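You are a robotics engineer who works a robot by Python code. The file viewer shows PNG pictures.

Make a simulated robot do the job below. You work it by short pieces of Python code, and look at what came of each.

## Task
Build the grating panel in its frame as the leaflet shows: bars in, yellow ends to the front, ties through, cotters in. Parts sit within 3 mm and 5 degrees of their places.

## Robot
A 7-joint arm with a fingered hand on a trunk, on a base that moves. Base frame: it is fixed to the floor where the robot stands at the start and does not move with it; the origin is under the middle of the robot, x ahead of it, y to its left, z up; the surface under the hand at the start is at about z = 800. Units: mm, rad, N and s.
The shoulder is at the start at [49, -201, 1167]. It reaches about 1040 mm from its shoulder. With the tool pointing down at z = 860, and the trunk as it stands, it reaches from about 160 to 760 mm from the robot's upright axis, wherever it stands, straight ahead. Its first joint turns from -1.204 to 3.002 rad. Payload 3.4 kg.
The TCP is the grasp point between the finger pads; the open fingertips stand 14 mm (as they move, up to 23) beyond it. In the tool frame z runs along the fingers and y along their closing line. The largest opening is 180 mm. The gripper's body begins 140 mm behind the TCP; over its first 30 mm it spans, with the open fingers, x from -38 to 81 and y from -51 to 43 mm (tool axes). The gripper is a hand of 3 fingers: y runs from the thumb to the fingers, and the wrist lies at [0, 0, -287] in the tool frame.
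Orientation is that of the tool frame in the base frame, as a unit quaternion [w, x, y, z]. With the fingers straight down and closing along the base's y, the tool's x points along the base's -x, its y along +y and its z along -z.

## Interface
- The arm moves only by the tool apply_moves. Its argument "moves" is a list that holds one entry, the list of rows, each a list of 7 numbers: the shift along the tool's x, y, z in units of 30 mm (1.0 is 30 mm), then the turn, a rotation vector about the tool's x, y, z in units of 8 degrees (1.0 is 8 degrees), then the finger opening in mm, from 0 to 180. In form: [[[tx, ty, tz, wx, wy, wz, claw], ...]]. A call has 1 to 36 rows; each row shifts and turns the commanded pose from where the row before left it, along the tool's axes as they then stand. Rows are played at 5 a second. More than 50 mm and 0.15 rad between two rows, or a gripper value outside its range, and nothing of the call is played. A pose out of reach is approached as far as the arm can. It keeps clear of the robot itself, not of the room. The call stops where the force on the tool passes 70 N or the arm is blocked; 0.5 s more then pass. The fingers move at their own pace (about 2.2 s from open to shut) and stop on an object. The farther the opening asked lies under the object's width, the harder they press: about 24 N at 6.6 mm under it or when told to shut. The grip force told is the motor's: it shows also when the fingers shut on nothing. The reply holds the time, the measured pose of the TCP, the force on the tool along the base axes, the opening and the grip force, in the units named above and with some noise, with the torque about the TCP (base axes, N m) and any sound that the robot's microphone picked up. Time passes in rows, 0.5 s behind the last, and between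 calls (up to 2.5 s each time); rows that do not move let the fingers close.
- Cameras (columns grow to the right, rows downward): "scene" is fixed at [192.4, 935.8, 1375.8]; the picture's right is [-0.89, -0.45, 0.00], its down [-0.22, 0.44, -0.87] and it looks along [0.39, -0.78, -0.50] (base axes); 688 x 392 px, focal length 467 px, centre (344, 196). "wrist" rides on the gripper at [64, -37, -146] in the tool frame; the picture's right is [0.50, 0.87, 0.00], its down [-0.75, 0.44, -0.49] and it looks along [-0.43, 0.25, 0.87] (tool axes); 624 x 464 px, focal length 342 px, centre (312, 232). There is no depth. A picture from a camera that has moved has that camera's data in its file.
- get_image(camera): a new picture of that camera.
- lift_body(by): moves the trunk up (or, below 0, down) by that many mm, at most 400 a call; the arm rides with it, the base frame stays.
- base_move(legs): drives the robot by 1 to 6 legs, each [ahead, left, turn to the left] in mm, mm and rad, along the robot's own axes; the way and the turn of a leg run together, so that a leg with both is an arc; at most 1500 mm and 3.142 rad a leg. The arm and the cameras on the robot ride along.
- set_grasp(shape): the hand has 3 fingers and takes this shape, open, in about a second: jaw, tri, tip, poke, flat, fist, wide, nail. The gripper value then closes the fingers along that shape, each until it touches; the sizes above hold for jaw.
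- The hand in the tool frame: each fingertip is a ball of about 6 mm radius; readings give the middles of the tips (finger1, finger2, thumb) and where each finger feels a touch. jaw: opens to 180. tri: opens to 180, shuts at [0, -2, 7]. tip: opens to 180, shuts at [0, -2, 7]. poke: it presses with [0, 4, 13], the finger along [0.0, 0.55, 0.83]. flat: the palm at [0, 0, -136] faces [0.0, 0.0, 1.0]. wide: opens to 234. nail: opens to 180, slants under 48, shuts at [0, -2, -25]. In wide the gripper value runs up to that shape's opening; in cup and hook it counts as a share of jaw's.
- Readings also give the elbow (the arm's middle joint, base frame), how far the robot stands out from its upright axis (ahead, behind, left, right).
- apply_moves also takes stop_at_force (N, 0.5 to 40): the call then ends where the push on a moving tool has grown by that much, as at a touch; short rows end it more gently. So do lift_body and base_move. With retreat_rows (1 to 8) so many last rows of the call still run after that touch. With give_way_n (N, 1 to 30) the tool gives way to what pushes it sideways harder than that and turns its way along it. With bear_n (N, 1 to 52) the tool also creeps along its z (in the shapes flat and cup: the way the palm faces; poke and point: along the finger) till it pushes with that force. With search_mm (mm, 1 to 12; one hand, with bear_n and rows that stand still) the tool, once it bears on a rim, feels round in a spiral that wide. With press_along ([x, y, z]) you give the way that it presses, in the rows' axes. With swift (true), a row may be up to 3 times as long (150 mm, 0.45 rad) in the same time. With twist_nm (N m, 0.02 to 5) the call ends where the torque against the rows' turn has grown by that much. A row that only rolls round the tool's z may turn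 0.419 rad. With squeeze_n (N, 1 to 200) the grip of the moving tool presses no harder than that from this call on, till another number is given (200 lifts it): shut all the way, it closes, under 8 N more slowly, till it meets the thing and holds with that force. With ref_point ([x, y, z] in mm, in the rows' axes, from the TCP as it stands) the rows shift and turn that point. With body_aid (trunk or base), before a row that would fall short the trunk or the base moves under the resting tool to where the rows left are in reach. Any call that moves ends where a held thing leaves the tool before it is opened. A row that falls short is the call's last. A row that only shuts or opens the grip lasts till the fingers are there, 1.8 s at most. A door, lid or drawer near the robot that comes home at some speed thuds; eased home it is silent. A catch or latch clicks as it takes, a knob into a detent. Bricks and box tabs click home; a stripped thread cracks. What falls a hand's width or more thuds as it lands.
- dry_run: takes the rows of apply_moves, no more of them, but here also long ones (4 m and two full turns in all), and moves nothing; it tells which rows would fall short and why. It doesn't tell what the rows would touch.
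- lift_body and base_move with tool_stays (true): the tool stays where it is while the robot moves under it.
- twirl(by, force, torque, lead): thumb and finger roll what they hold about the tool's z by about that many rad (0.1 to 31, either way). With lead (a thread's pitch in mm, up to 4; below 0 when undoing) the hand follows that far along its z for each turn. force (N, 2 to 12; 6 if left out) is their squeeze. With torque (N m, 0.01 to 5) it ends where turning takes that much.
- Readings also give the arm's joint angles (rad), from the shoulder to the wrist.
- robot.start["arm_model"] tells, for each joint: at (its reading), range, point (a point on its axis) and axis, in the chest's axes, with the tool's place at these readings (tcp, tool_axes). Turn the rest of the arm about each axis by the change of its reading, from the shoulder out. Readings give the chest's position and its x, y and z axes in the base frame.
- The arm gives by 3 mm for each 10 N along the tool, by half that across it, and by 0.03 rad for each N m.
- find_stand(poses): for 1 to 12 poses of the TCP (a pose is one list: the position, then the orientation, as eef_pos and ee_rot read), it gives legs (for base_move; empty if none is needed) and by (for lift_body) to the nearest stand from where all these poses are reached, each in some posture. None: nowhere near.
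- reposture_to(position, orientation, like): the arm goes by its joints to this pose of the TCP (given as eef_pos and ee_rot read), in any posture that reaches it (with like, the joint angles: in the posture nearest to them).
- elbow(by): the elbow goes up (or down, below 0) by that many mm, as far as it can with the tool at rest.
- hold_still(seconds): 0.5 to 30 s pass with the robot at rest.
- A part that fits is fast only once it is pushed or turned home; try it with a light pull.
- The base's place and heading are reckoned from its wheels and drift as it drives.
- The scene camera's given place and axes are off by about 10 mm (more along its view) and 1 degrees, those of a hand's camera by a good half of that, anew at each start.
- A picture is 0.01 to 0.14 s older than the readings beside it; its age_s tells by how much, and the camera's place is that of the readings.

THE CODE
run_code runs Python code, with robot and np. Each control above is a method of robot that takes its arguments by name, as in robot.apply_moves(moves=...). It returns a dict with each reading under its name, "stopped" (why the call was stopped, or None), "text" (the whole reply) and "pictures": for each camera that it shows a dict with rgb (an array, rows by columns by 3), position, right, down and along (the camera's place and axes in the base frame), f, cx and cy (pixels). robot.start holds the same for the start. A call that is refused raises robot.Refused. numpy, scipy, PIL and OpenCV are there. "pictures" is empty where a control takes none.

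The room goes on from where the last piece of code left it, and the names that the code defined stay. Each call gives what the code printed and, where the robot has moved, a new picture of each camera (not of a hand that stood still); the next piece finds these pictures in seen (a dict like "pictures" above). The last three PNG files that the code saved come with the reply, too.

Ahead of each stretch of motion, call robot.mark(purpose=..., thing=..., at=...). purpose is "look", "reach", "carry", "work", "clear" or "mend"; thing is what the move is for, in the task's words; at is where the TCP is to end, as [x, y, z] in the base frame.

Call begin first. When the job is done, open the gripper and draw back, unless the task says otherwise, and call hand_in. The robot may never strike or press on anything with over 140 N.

Request:
begin()

```text
The code runs in /workdir/runs/start0.
clock: 0.0
eef_pos: [439.9, 59.7, 1056.3]
ee_rot: [0.0, 0.001, 1.0, 0.001]
force: [0.7, -0.2, -0.1]
torque: [0.01, 0.04, 0.02]
gripper_width: 179.8
grip_force: 0.0
shape: jaw
fingertips: [[83.0, 47.5, 6.3], [-83.6, 48.2, 6.7], [0.2, -94.9, 6.6]]
joint angles: [1.857, 0.288, -1.337, 1.656, -1.36, 1.838, 2.99]
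elbow: [418.4, -282.5, 1246.7]
trunk travel left (down, up): [-275.0, 267.0]
robot x, y, heading: [1.7, 1.8, -0.001]
stands out: [549.0, 256.0, 239.0, 353.0]
chest position: [33.5, -2.9, 1168.0]
chest axes: [[0.995, 0.0002, -0.0995], [0.0, 1.0, 0.0023], [0.0995, -0.0023, 0.995]]
at 0 s; pictures: scene, wrist
```

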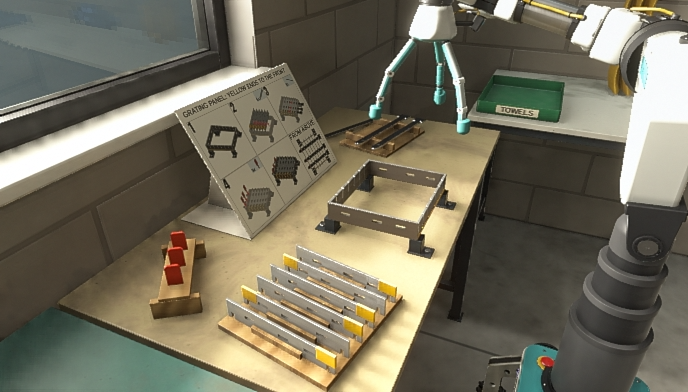

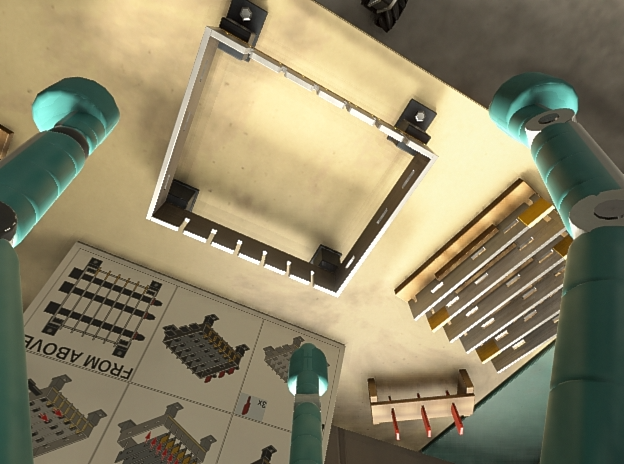

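```python
from PIL import Image
import cv2, json
print(robot.start.keys())
print(robot.start['arm_model'])
for k,p in robot.start['pictures'].items():
    print(k,{a:b for a,b in p.items() if a!='rgb'})
def up(p,box=None,s=3,name='a.png'):
    im=Image.fromarray(p['rgb'] if isinstance(p,dict) else p)
    if box: im=im.crop(box)
    im=im.resize((int(im.width*s),int(im.height*s)),Image.LANCZOS); im.save(name); return im
S=robot.start['pictures']['scene']; W=robot.start['pictures']['wrist']
up(S,(165,55,345,245),6,'a.png')
up(S,(130,210,430,392),4,'b.png')
up(S,(300,90,480,270),6,'c.png')
```

```text
dict_keys(['stopped', 'text', 'clock', 'eef_pos', 'ee_rot', 'force', 'torque', 'gripper_width', 'grip_force', 'shape', 'fingertips', 'joint angles', 'elbow', 'trunk travel left (down, up)', 'robot x, y, heading', 'stands out', 'chest position', 'chest axes', 'pictures', 'arm_model'])
{'at': [1.8572, 0.28746, -1.33675, 1.65702, -1.35961, 1.83818, 2.98992], 'range': [[-1.15192, 2.96706], [-0.40143, 2.56563], [-2.56563, 2.56563], [0.03491, 2.51327], [-2.86234, 2.86234], [-2.00713, 2.00713], [-3.00197, 3.00197]], 'point': [[15.6, -123.3, 0.6], [15.6, -198.2, 0.7], [121.6, -230.9, 32.5], [375.5, -277.2, 116.2], [418.9, -175.2, 157.0], [382.2, 65.4, 216.5], [387.8, 65.2, 161.7]], 'axis': [[-0.0002, -1.0, 0.0023], [0.2862, -0.0023, -0.9582], [0.9188, -0.283, 0.2751], [-0.3414, -0.2202, 0.9138], [0.1183, 0.9544, 0.2741], [-0.9833, 0.151, -0.1015], [0.1021, -0.0037, -0.9948]], 'slides': [False, False, False, False, False, False, False], 'tcp': [411.5, 64.3, -69.2], 'tool_axes': [[-0.9948, 0.0, -0.1021], [0.0004, 1.0, -0.0037], [0.1021, -0.0037, -0.9948]]}
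scene {'position': array([ 192.4,  935.8, 1375.8]), 'right': array([-0.8938, -0.4485,  0.    ]), 'down': array([-0.2226,  0.4437, -0.8681]), 'along': array([ 0.3893, -0.7759, -0.4964]), 'f': 467.2, 'cx': 344.0, 'cy': 196.0, 'age_s': 0.035}
wrist {'position': array([ 375.3,   23.2, 1202.9]), 'right': array([-4.990e-01,  8.666e-01, -6.000e-04]), 'down': array([0.754 , 0.4345, 0.4928]), 'along': array([ 0.4273,  0.2455, -0.8702]), 'f': 341.6, 'cx': 312.0, 'cy': 232.0, 'age_s': 0.041}
at 0 s; pictures: a.png, b.png, c.png
```

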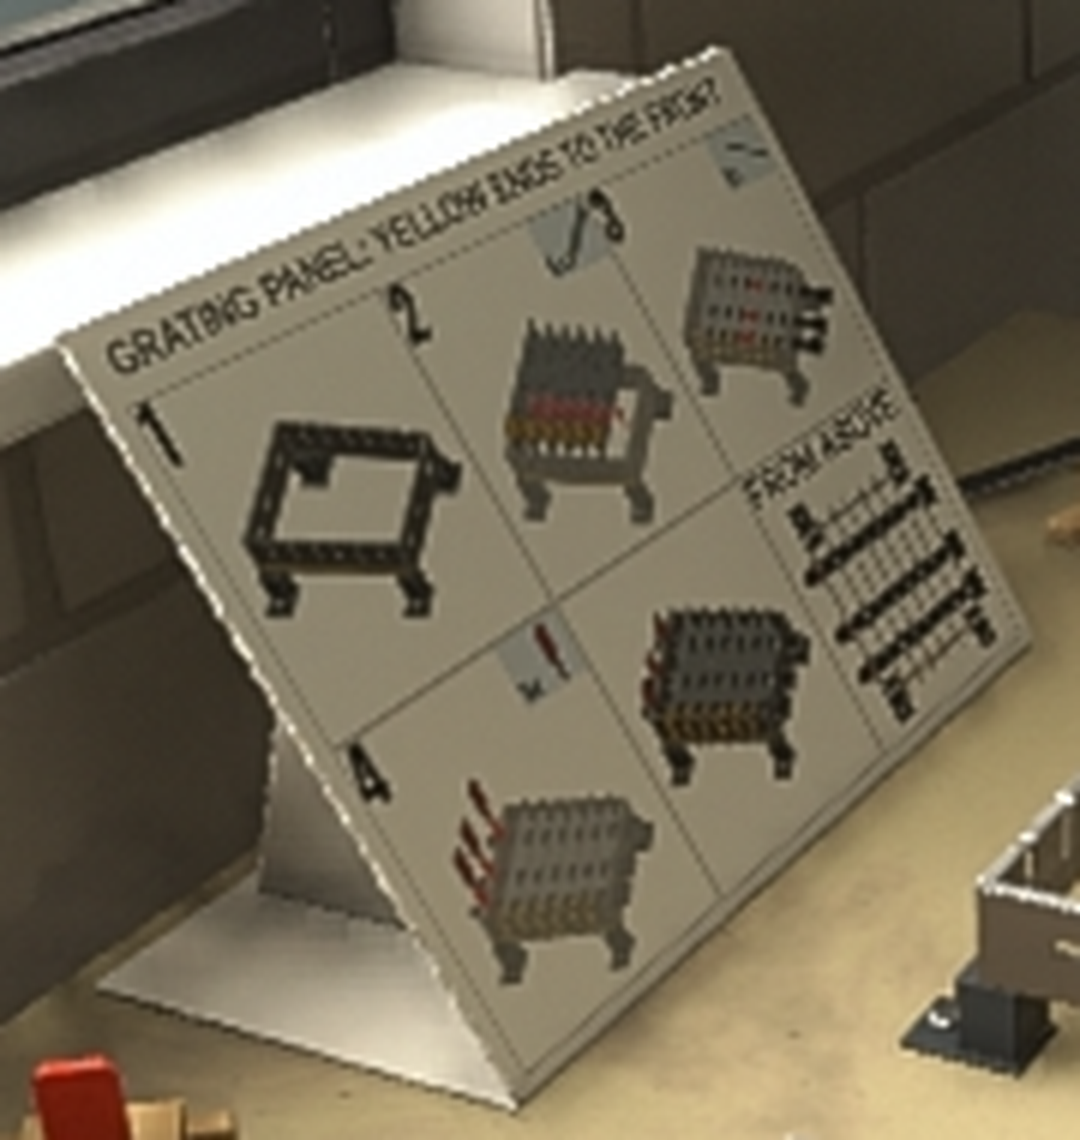

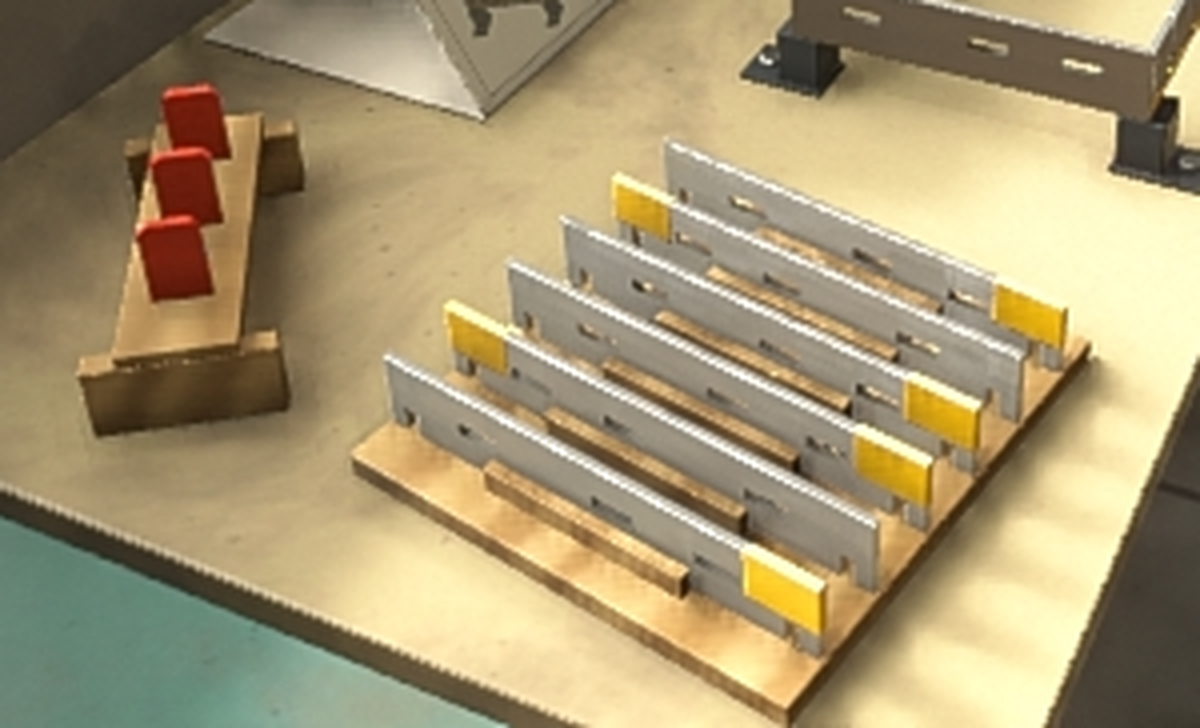

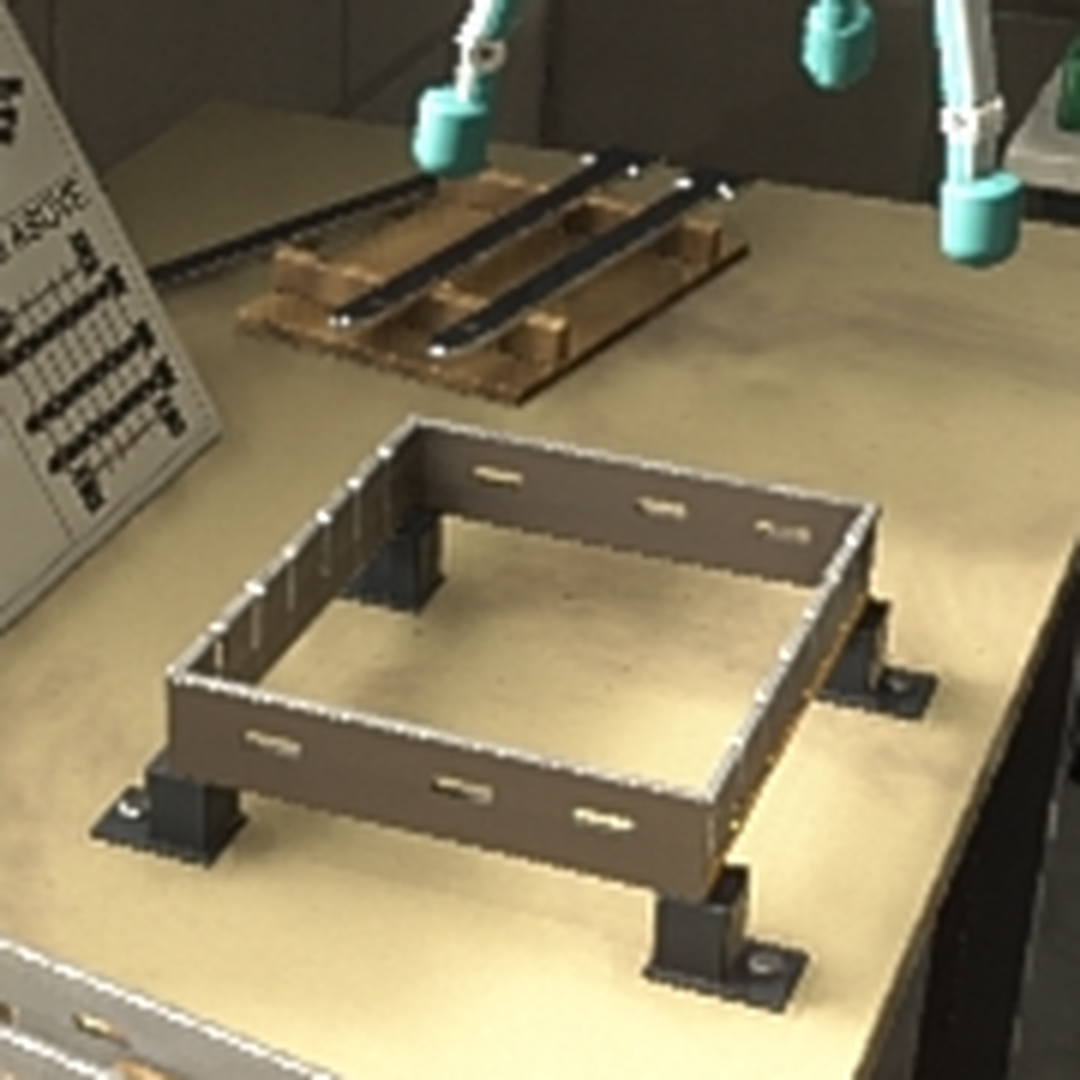

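```python
def grab(cam,n=6):
    ps=[robot.get_image(camera=cam)['pictures'][cam] for i in range(n)]
    p=dict(ps[-1]); p['rgb']=np.clip(np.mean([q['rgb'].astype(float) for q in ps],0)+.5,0,255).astype(np.uint8)
    for k in ['position','right','down','along']:
        p[k]=np.mean([q[k] for q in ps],0)
    return p
S0=grab('scene'); W0=grab('wrist')
print(W0['position'],W0['right'])
up(W0,(130,0,460,310),4,'a.png')
im=Image.fromarray(W0['rgb']).crop((0,230,350,464)).rotate(180); im.resize((1400,936),Image.LANCZOS).save('b.png')
up(W0,(350,160,624,464),4,'c.png')
```

```text
[ 375.3   23.2 1202.9] [-4.990e-01  8.666e-01 -6.000e-04]
at 0 s; pictures: a.png, b.png, c.png
```

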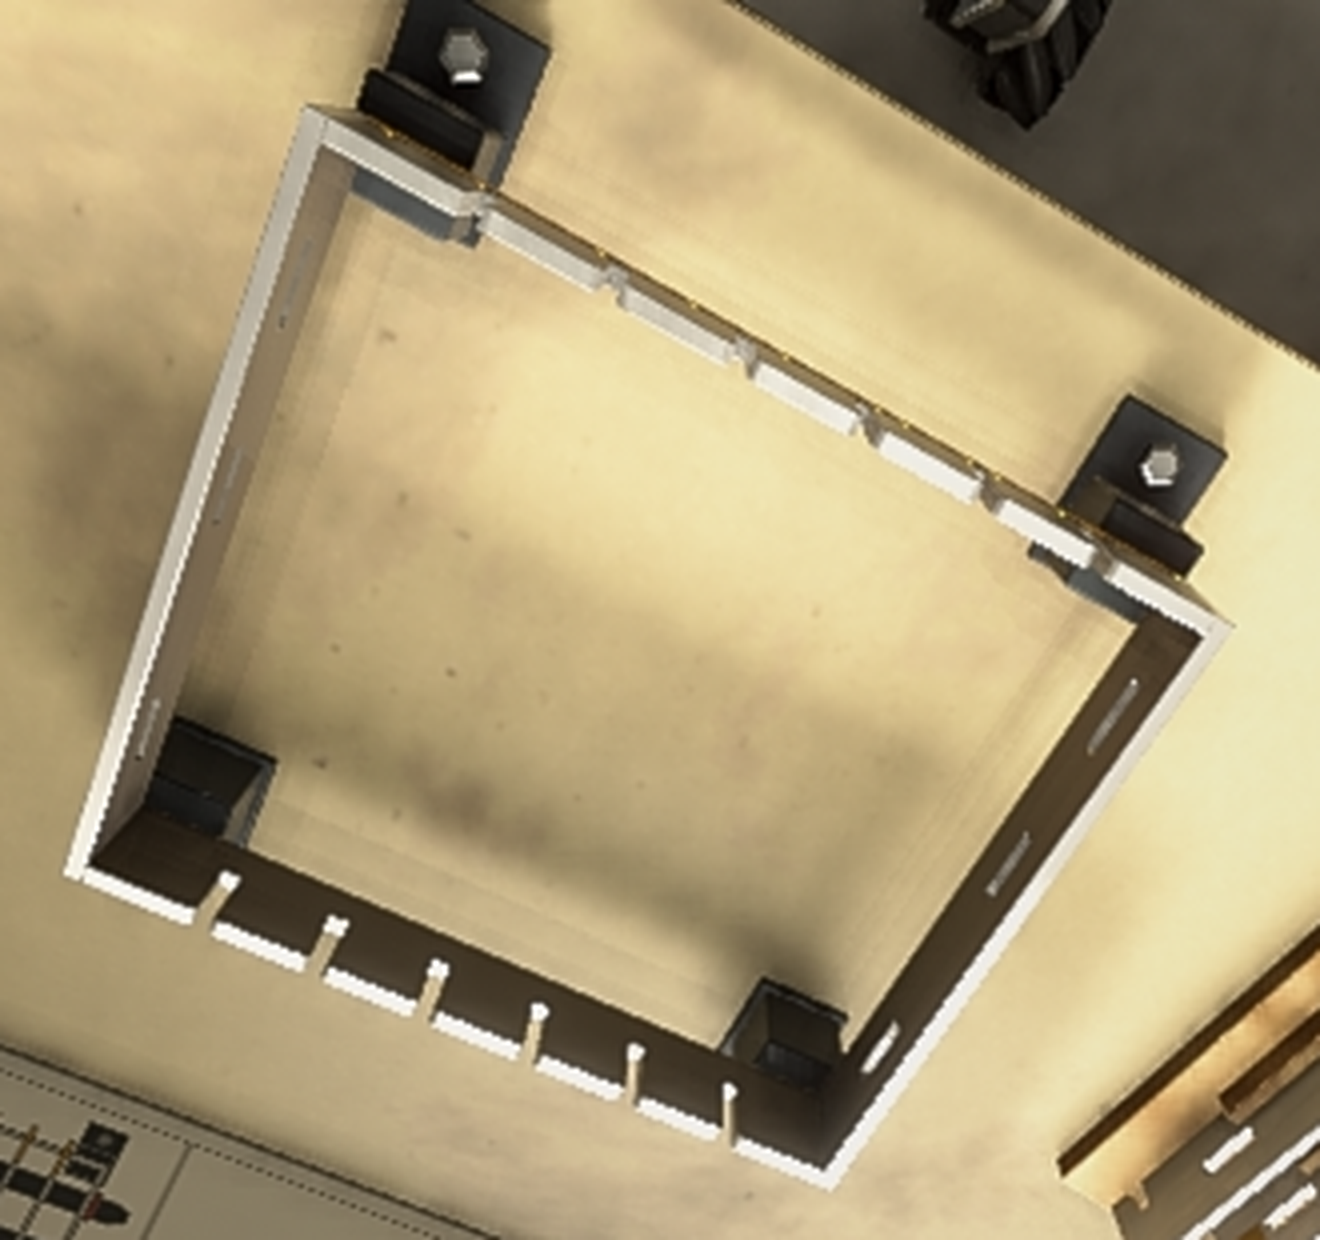

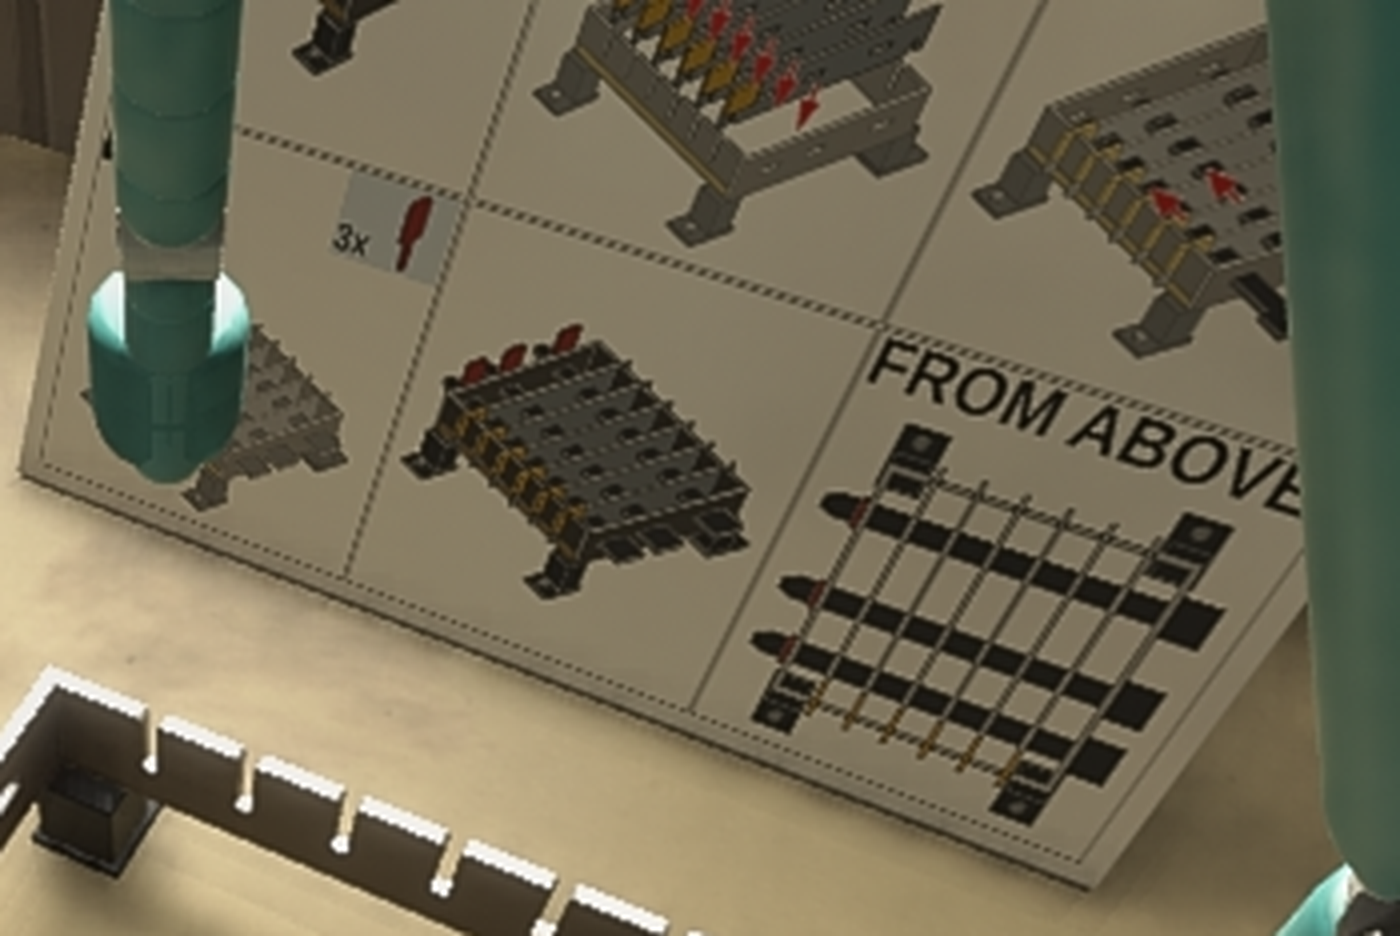

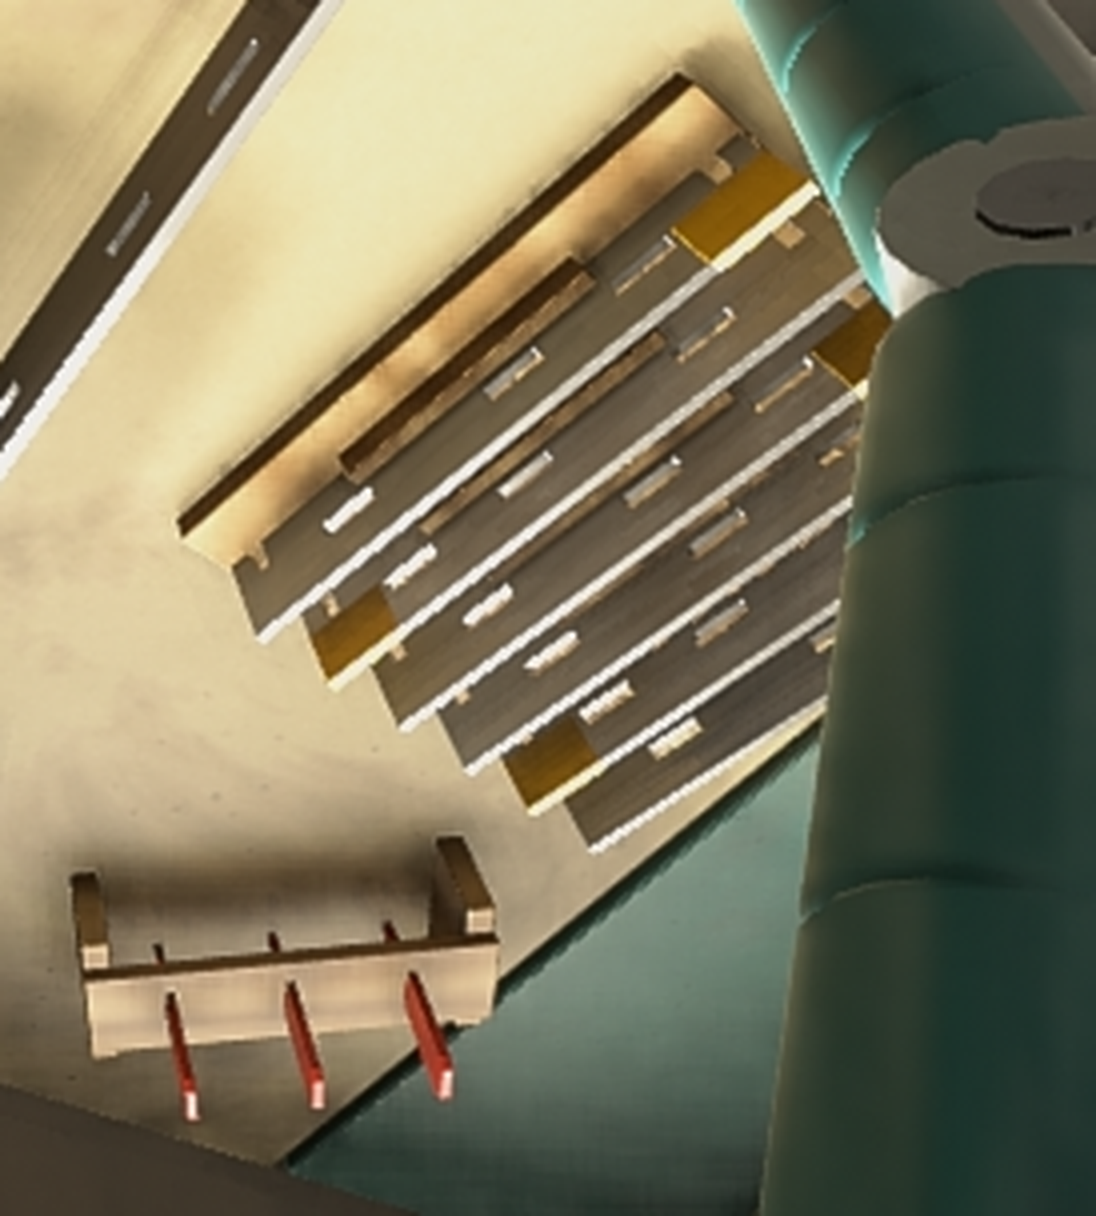

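```python
from scipy.spatial.transform import Rotation as Rot
from scipy.optimize import least_squares
np.set_printoptions(precision=2,suppress=True,linewidth=150)
def ray(p,u,v):
    d=p['along']+p['right']*(u-p['cx'])/p['f']+p['down']*(v-p['cy'])/p['f']; return d/np.linalg.norm(d)
def onz(p,u,v,z):
    d=ray(p,u,v); return p['position']+d*(z-p['position'][2])/d[2]
def proj(p,X):
    d=np.asarray(X,float)-p['position']; w=d@p['along']
    return np.stack([p['cx']+p['f']*(d@p['right'])/w,p['cy']+p['f']*(d@p['down'])/w],-1)
def tri(obs):
    A=np.zeros((3,3));b=np.zeros(3)
    for p,u,v in obs:
        d=ray(p,u,v);M=np.eye(3)-np.outer(d,d);A+=M;b+=M@p['position']
    X=np.linalg.solve(A,b)
    return X,[np.linalg.norm(proj(p,X)-[u,v]).round(1) for p,u,v in obs]
pw=dict(A=(206.25,26.25),B=(438.75,156.25),C=(338.25,297.5),D=(146.25,218.75))
ps=dict(D=(369.2,160),A=(446.3,174.2),B=(418.7,223.8),C=(328,202.5))
for k in pw: print(k,tri([(W0,*pw[k]),(S0,*ps[k])]))
# bar far ends top
bw=[(260,640),(335,688),(403,729),(470,772),(533,812),(592,851)]
bs=[(667,140),(616,174),(562,216),(509,259),(448,301),(386,354)]
for a,b in zip(bw,bs): print('bar',tri([(W0,350+a[0]/4,160+a[1]/4),(S0,130+b[0]/4,210+b[1]/4)]))
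print('bar1 front',tri([(W0,350+818/4,160+186/4),(S0,130+1068/4,210+308/4)]))
cw=[(192,1105),(317,1095),(446,1084)]; cs=[(190,88),(180,151),(166,219)]
for a,b in zip(cw,cs): print('cot',tri([(W0,350+a[0]/4,160+a[1]/4),(S0,130+b[0]/4,210+b[1]/4)]))
print('foot',tri([(W0,130+1226/4,453/4),(S0,300+783/6,90+1000/6)]))
up(S0,(310,100,440,170),10,'a.png')
```

```text
A (array([415.19, -57.35, 869.94]), [np.float64(4.7), np.float64(1.5)])
B (array([403.36, 182.45, 872.91]), [np.float64(3.1), np.float64(1.5)])
C (array([602.93, 191.4 , 873.54]), [np.float64(0.8), np.float64(0.4)])
D (array([615.41, -48.83, 869.03]), [np.float64(0.2), np.float64(0.1)])
bar (array([602.23, 320.24, 846.63]), [np.float64(0.7), np.float64(0.5)])
bar (array([606.78, 356.79, 848.61]), [np.float64(1.2), np.float64(0.9)])
bar (array([611.76, 393.31, 847.4 ]), [np.float64(1.5), np.float64(1.2)])
bar (array([615.52, 429.26, 847.98]), [np.float64(1.1), np.float64(0.9)])
bar (array([620.48, 464.95, 848.84]), [np.float64(1.6), np.float64(1.4)])
bar (array([625.16, 501.46, 847.7 ]), [np.float64(0.9), np.float64(0.9)])
bar1 front (array([384.11, 348.24, 847.61]), [np.float64(2.2), np.float64(1.4)])
cot (array([795.85, 426.92, 882.39]), [np.float64(0.7), np.float64(0.5)])
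cot (array([764.29, 466.2 , 882.38]), [np.float64(0.4), np.float64(0.4)])
cot (array([732.75, 506.19, 882.87]), [np.float64(0.9), np.float64(0.8)])
foot (array([372.29, 181.55, 802.76]), [np.float64(3.4), np.float64(1.8)])
at 0 s; pictures: a.png
```

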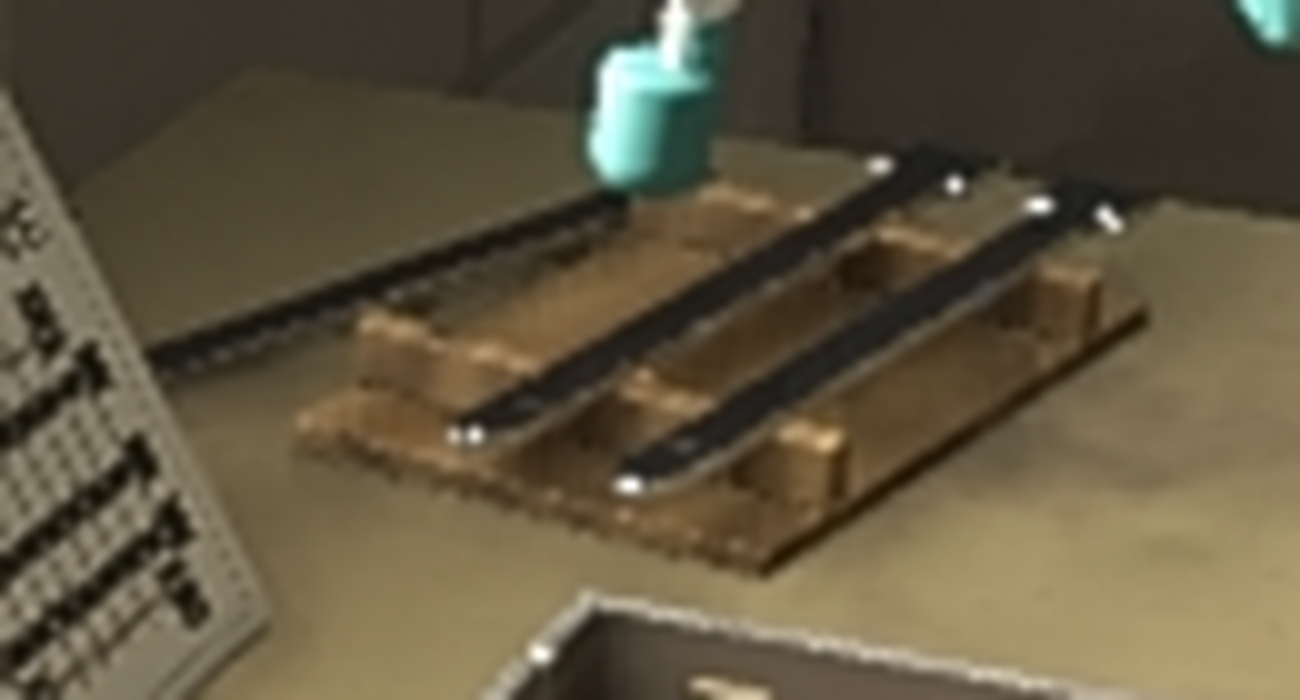

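```python
for n,(u,v,z) in dict(t1tip=(625,487,835),t1head=(1085,195,835),t2tip=(462,436,835),t2head=(930,155,835),t3a=(150,365,803),t3b=(620,203,803),rk1=(765,575,800),rk2=(1148,318,800),rk3=(298,440,800),leaf=(268,625,800)).items():
    print(n,onz(S0,310+u/10,100+v/10,z))
print('leaf L bottom',onz(S0,251,239.5,800))
print('leaf corners',tri([(W0,350-1092/4,464-890/4),(S0,336.8,162.5)]),tri([(W0,350-20/4,464-475/4),(S0,251,239.5)]))
print('table edge',onz(S0,403,383,800),onz(S0,500,133,800),onz(S0,58,303,800),onz(S0,335,107,800))
print(robot.start['eef_pos'],robot.start['ee_rot'])
def Ryaw(deg):  # tool down; yaw 0: tool x=-X, y=+Y
    return Rot.from_euler('z',deg,degrees=True).as_matrix()@np.diag([-1.,1,-1])
def quat(R):
    q=Rot.from_matrix(R).as_quat(); return [q[3],q[0],q[1],q[2]]
def pose(p,yaw): return [float(x) for x in p]+[float(x) for x in quat(Ryaw(yaw))]
for name,P in dict(bars=[pose((493,334,840),-7),pose((516,515,840),-7),pose((516,515,920),173),pose((510,-20,865),3),pose((510,150,865),183)],
   cot=[pose((796,427,870),38),pose((733,506,930),38),pose((570,195,870),3),pose((440,190,870),3)]).items():
    print(name,robot.find_stand(poses=P)['text'])
```

```text
t1tip [ 665.42 -187.04  835.  ]
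t1head [ 624.76 -468.76  835.  ]
t2tip [ 722.21 -199.07  835.  ]
t2head [ 683.24 -481.58  835.  ]
t3a [ 866.38 -272.86  803.  ]
t3b [ 791.06 -472.56  803.  ]
rk1 [ 634.67 -220.59  800.  ]
rk2 [ 597.49 -460.43  800.  ]
rk3 [ 800.36 -247.05  800.  ]
leaf [ 748.15 -126.27  800.  ]
leaf L bottom [737.54 292.08 800.  ]
leaf corners (array([ 754.64, -138.99,  792.96]), [np.float64(0.2), np.float64(0.1)]) (array([735.4 , 293.4 , 800.29]), [np.float64(0.8), np.float64(0.6)])
table edge [320.22 488.91 800.  ] [ 375.87 -560.07  800.  ] [925.77 604.73 800.  ] [ 973.26 -545.81  800.  ]
[439.9, 59.7, 1056.3] [0.0, 0.001, 1.0, 0.001]
bars legs: [[150.0, 225.0, 0.0]]
by: 0.0
cot legs: [[75.0, 375.0, 0.0], [0.0, 0.0, 0.262]]
by: -200.0
at 0 s; pictures: scene, wrist
```

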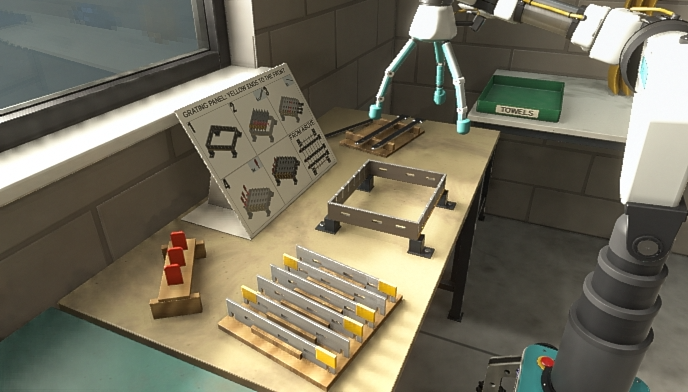

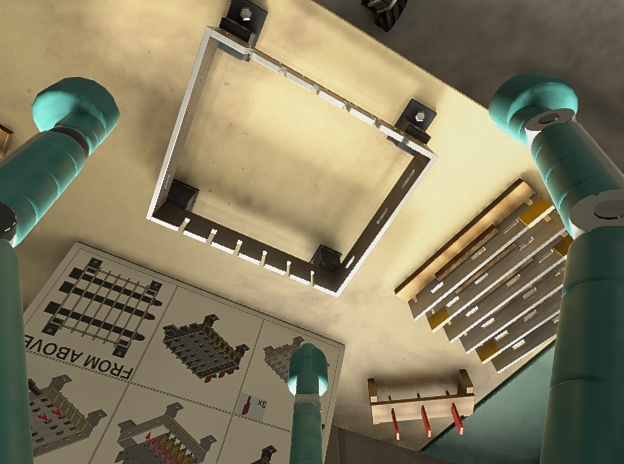

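```python
AM=robot.start['arm_model']
q0=np.array(AM['at']);RNG=np.array(AM['range']);PT=np.array(AM['point']);AX=np.array(AM['axis']);AX/=np.linalg.norm(AX,axis=1)[:,None]
TCP0=np.array(AM['tcp']);TA=np.array(AM['tool_axes'])
CH0=np.array(robot.start['chest position']);CA0=np.array(robot.start['chest axes']).T
def fk(q,ch=CH0,ca=CA0,pts=False):
    R=np.eye(3);t=np.zeros(3);P=[]
    for i in range(7):
        P.append(ch+ca@(R@PT[i]+t))
        Ri=Rot.from_rotvec(AX[i]*(q[i]-q0[i])).as_matrix()
        t=t+R@(PT[i]-Ri@PT[i]);R=R@Ri
    p=ch+ca@(R@TCP0+t);Rt=ca@R@TA.T
    return (p,Rt,np.array(P)) if pts else (p,Rt)
print(fk(q0,pts=True))
def ik(p,R,qs,ch=CH0,ca=CA0,w=0.3):
    def f(q):
        a,b=fk(q,ch,ca); return np.r_[a-p,300*Rot.from_matrix(b@R.T).as_rotvec(),w*(q-qs)]
    r=least_squares(f,np.clip(qs,RNG[:,0]+.021,RNG[:,1]-.021),bounds=(RNG[:,0]+.02,RNG[:,1]-.02))
    return r.x,np.linalg.norm(r.fun[:6])
for base in [(0,250),(40,250),(40,300),(60,330)]:
  ch=CH0+[base[0],base[1],0];print(base)
  for p,y in [((493,334,840),-7),((516,515,840),-7),((516,515,920),-7),((516,515,920),173),((510,-20,865),3),((510,150,865),3),((510,-20,865),183),((510,150,865),183)]:
    qs=q0.copy(); qs[6]-=np.radians(y)
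    q,e=ik(np.array(p),Ryaw(y),qs,ch); print(p,y,q,round(e,1))
```

```text
(array([ 436.06,   61.64, 1058.35]), array([[-1.,  0.,  0.],
       [ 0.,  1., -0.],
       [-0., -0., -1.]]), array([[  49.08, -126.2 , 1166.76],
       [  49.09, -201.1 , 1166.69],
       [ 157.73, -233.85, 1187.71],
       [ 418.68, -280.29, 1245.62],
       [ 465.93, -178.38, 1282.13],
       [ 435.33,   62.08, 1345.54],
       [ 435.45,   62.01, 1290.46]]))
(0, 250)
(493, 334, 840) -7 [ 1.55  0.25 -1.53  1.55 -1.68  1.58  2.98] 0.0
(516, 515, 840) -7 [ 1.6  -0.25 -1.59  0.94 -1.62  1.53  2.88] 0.0
(516, 515, 920) -7 [ 1.72 -0.25 -1.52  0.94 -1.55  1.63  2.88] 0.0
(516, 515, 920) 173 [ 1.72 -0.25 -1.52  0.94 -1.55  1.63 -0.26] 0.0
(510, -20, 865) 3 [ 1.59  1.08 -1.51  1.77 -1.61  1.57  2.22] 0.0
(510, 150, 865) 3 [ 1.59  0.7  -1.51  1.75 -1.62  1.59  2.57] 0.0
(510, -20, 865) 183 [ 1.59  1.08 -1.51  1.77 -1.61  1.57 -0.93] 0.0
(510, 150, 865) 183 [ 1.59  0.7  -1.51  1.75 -1.62  1.59 -0.57] 0.0
(40, 250)
(493, 334, 840) -7 [ 1.19  0.19 -1.09  1.69 -2.03  1.96  2.98] 0.0
(516, 515, 840) -7 [ 1.47 -0.22 -1.4   1.1  -1.84  1.67  2.98] 0.0
(516, 515, 920) -7 [ 1.86 -0.22 -1.74  1.1  -1.31  1.48  2.98] 0.0
(516, 515, 920) 173 [ 1.71 -0.22 -1.52  1.09 -1.55  1.63 -0.14] 0.0
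(510, -20, 865) 3 [ 1.59  1.15 -1.51  1.91 -1.61  1.57  2.28] 0.0
(510, 150, 865) 3 [ 1.59  0.74 -1.51  1.89 -1.62  1.6   2.66] 0.0
(510, -20, 865) 183 [ 1.59  1.15 -1.51  1.91 -1.61  1.57 -0.87] 0.0
(510, 150, 865) 183 [ 1.59  0.74 -1.51  1.89 -1.62  1.6  -0.48] 0.0
(40, 300)
(493, 334, 840) -7 [ 1.24  0.34 -1.15  1.78 -1.93  1.9   2.98] 0.0
(516, 515, 840) -7 [ 1.36 -0.1  -1.27  1.28 -1.97  1.79  2.98] 0.0
(516, 515, 920) -7 [ 1.97 -0.1  -1.87  1.28 -1.18  1.35  2.98] 0.0
(516, 515, 920) 173 [ 1.7  -0.08 -1.51  1.26 -1.55  1.64 -0.1 ] 0.0
(510, -20, 865) 3 [ 1.59  1.25 -1.52  1.87 -1.6   1.56  2.14] 0.0
(510, 150, 865) 3 [ 1.58  0.87 -1.5   1.92 -1.62  1.59  2.56] 0.0
(510, -20, 865) 183 [ 1.59  1.25 -1.52  1.87 -1.6   1.56 -1.  ] 0.0
(510, 150, 865) 183 [ 1.58  0.87 -1.5   1.92 -1.62  1.59 -0.58] 0.0
(60, 330)
(493, 334, 840) -7 [ 1.16  0.4  -1.07  1.89 -1.95  1.96  2.98] 0.0
(516, 515, 840) -7 [ 1.22 -0.06 -1.11  1.44 -2.12  1.94  2.98] 0.0
(516, 515, 920) -7 [ 2.12 -0.06 -2.03  1.44 -1.02  1.2   2.98] 0.0
(516, 515, 920) 173 [ 1.7   0.   -1.5   1.41 -1.55  1.65 -0.04] 0.0
(510, -20, 865) 3 [ 1.6   1.34 -1.53  1.9  -1.59  1.55  2.08] 0.0
(510, 150, 865) 3 [ 1.58  0.97 -1.5   1.99 -1.62  1.59  2.54] 0.0
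(510, -20, 865) 183 [ 1.6   1.34 -1.53  1.9  -1.59  1.55 -1.06] 0.0
(510, 150, 865) 183 [ 1.58  0.97 -1.5   1.99 -1.62  1.59 -0.61] 0.0
at 0 s; pictures: none, as the robot has not moved
```

```python
LOG=[]
cur={}
def upd(r,show=True):
    for k,v in r.items():
        if k!='pictures': cur[k]=v
    LOG.append({k:v for k,v in r.items() if k!='pictures'})
    if show:
        print('t',r.get('clock'),'pos',r.get('eef_pos'),'yaw %.2f'%yawof(Rcur()),'tilt',np.degrees(Rcur()[:2,2]).round(2),'F',r.get('force'),'T',r.get('torque'),'w',r.get('gripper_width'),'gf',r.get('grip_force'),'stop',r.get('stopped'))
        ex=[l for l in r['text'].split('\n') if not any(l.startswith(s) for s in ('clock','eef_pos','ee_rot','force:','torque','gripper_width','grip_force','shape','elbow','trunk tr','robot x','stands out','chest'))]
        print('   ',' | '.join(ex))
    return r
def Rcur():
    q=cur['ee_rot']; return Rot.from_quat([q[1],q[2],q[3],q[0]]).as_matrix()
def Pcur(): return np.array(cur['eef_pos'],float)
def yawof(R): return np.degrees(np.arctan2(-R[1,0],-R[0,0]))
upd(robot.start)
robot.mark(purpose='reach',thing='first bar',at=[470,310,1056])
r=upd(robot.base_move(legs=[[30,250,0]]))
print(r['text'])
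W1=grab('wrist',4)
```

```text
t 0.0 pos [439.9, 59.7, 1056.3] yaw -0.11 tilt [0.   0.11] F [0.7, -0.2, -0.1] T [0.01, 0.04, 0.02] w 179.8 gf 0.0 stop None
    fingertips: [[83.0, 47.5, 6.3], [-83.6, 48.2, 6.7], [0.2, -94.9, 6.6]] | joint angles: [1.857, 0.288, -1.337, 1.656, -1.36, 1.838, 2.99]
t 2.5 pos [470.3, 318.6, 1056.8] yaw -0.34 tilt [-0.11  0.  ] F [-0.1, -0.1, 0.4] T [0.03, 0.04, -0.03] w 179.8 gf 0.1 stop None
    fingertips: [[83.0, 47.5, 6.3], [-83.6, 48.2, 6.7], [0.2, -94.9, 6.6]] | joint angles: [1.857, 0.288, -1.337, 1.656, -1.36, 1.838, 2.99]
clock: 2.5
eef_pos: [470.3, 318.6, 1056.8]
ee_rot: [-0.001, 0.003, 1.0, 0.0]
force: [-0.1, -0.1, 0.4]
torque: [0.03, 0.04, -0.03]
gripper_width: 179.8
grip_force: 0.1
shape: jaw
fingertips: [[83.0, 47.5, 6.3], [-83.6, 48.2, 6.7], [0.2, -94.9, 6.6]]
joint angles: [1.857, 0.288, -1.337, 1.656, -1.36, 1.838, 2.99]
elbow: [450.0, -22.2, 1245.8]
trunk travel left (down, up): [-275.0, 267.0]
robot x, y, heading: [28.7, 262.6, -0.008]
stands out: [550.0, 266.0, 257.0, 353.0]
chest position: [62.7, 259.0, 1169.0]
chest axes: [[0.995, -0.0052, -0.0995], [0.0055, 1.0, 0.0022], [0.0995, -0.0027, 0.995]]
at 2 s; pictures: scene, wrist
```

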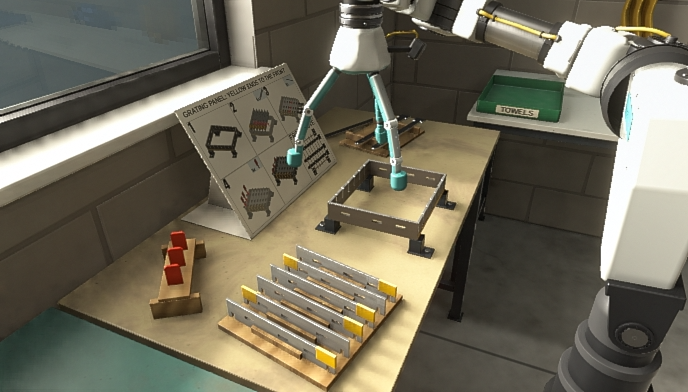

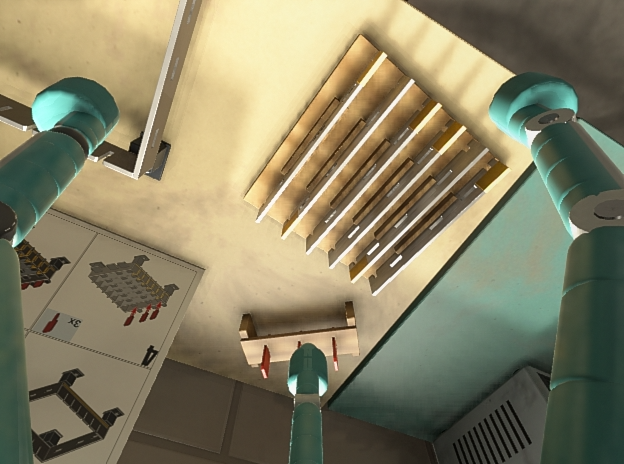

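```python
print({a:b for a,b in W1.items() if a!='rgb'})
def zoom(p,cs,h=16,s=10,name='a.png',cols=4,marks=None,gamma=1.0):
    # tiles around centres, grid ticks every 4 px labelled in picture px
    from PIL import ImageDraw
    rgb=p['rgb'] if isinstance(p,dict) else p
    if gamma!=1: rgb=(255*(rgb/255.)**gamma).astype(np.uint8)
    n=len(cs);rows=(n+cols-1)//cols;T=2*h*s
    out=Image.new('RGB',(min(n,cols)*(T+4),rows*(T+4)))
    for i,c in enumerate(cs):
        u0=int(round(c[0]))-h;v0=int(round(c[1]))-h
        t=Image.fromarray(rgb).crop((u0,v0,u0+2*h,v0+2*h)).resize((T,T),Image.BICUBIC);d=ImageDraw.Draw(t)
        st=5 if h<25 else 10
        for k in range(2*h):
            if (u0+k)%st==0: d.line([(k*s,0),(k*s,8)],fill=(0,255,255));d.text((k*s+2,8),str(u0+k),fill=(0,255,255))
            if (v0+k)%st==0: d.line([(0,k*s),(8,k*s)],fill=(0,255,255));d.text((10,k*s-4),str(v0+k),fill=(0,255,255))
        if marks is not None:
            for m in marks:
                x=(m[0]-u0)*s;y=(m[1]-v0)*s
                d.line([(x-4,y),(x+4,y)],fill=(255,0,0));d.line([(x,y-4),(x,y+4)],fill=(255,0,0))
        out.paste(t,((i%cols)*(T+4),(i//cols)*(T+4)))
    out.save(name)
up(W1,(230,20,530,310),4,'a.png')
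im=Image.fromarray(W1['rgb']).crop((0,200,220,464)).rotate(180); im.resize((1100,1320),Image.LANCZOS).save('b.png')
up(seen['scene'],(270,0,450,200),6,'c.png')
```

```text
{'position': array([ 405.5,  282.3, 1204.2]), 'right': array([-0.49,  0.87,  0.  ]), 'down': array([0.76, 0.43, 0.49]), 'along': array([ 0.43,  0.25, -0.87]), 'f': 341.6, 'cx': 312.0, 'cy': 232.0, 'age_s': 0.025}
at 2 s; pictures: a.png, b.png, c.png
```

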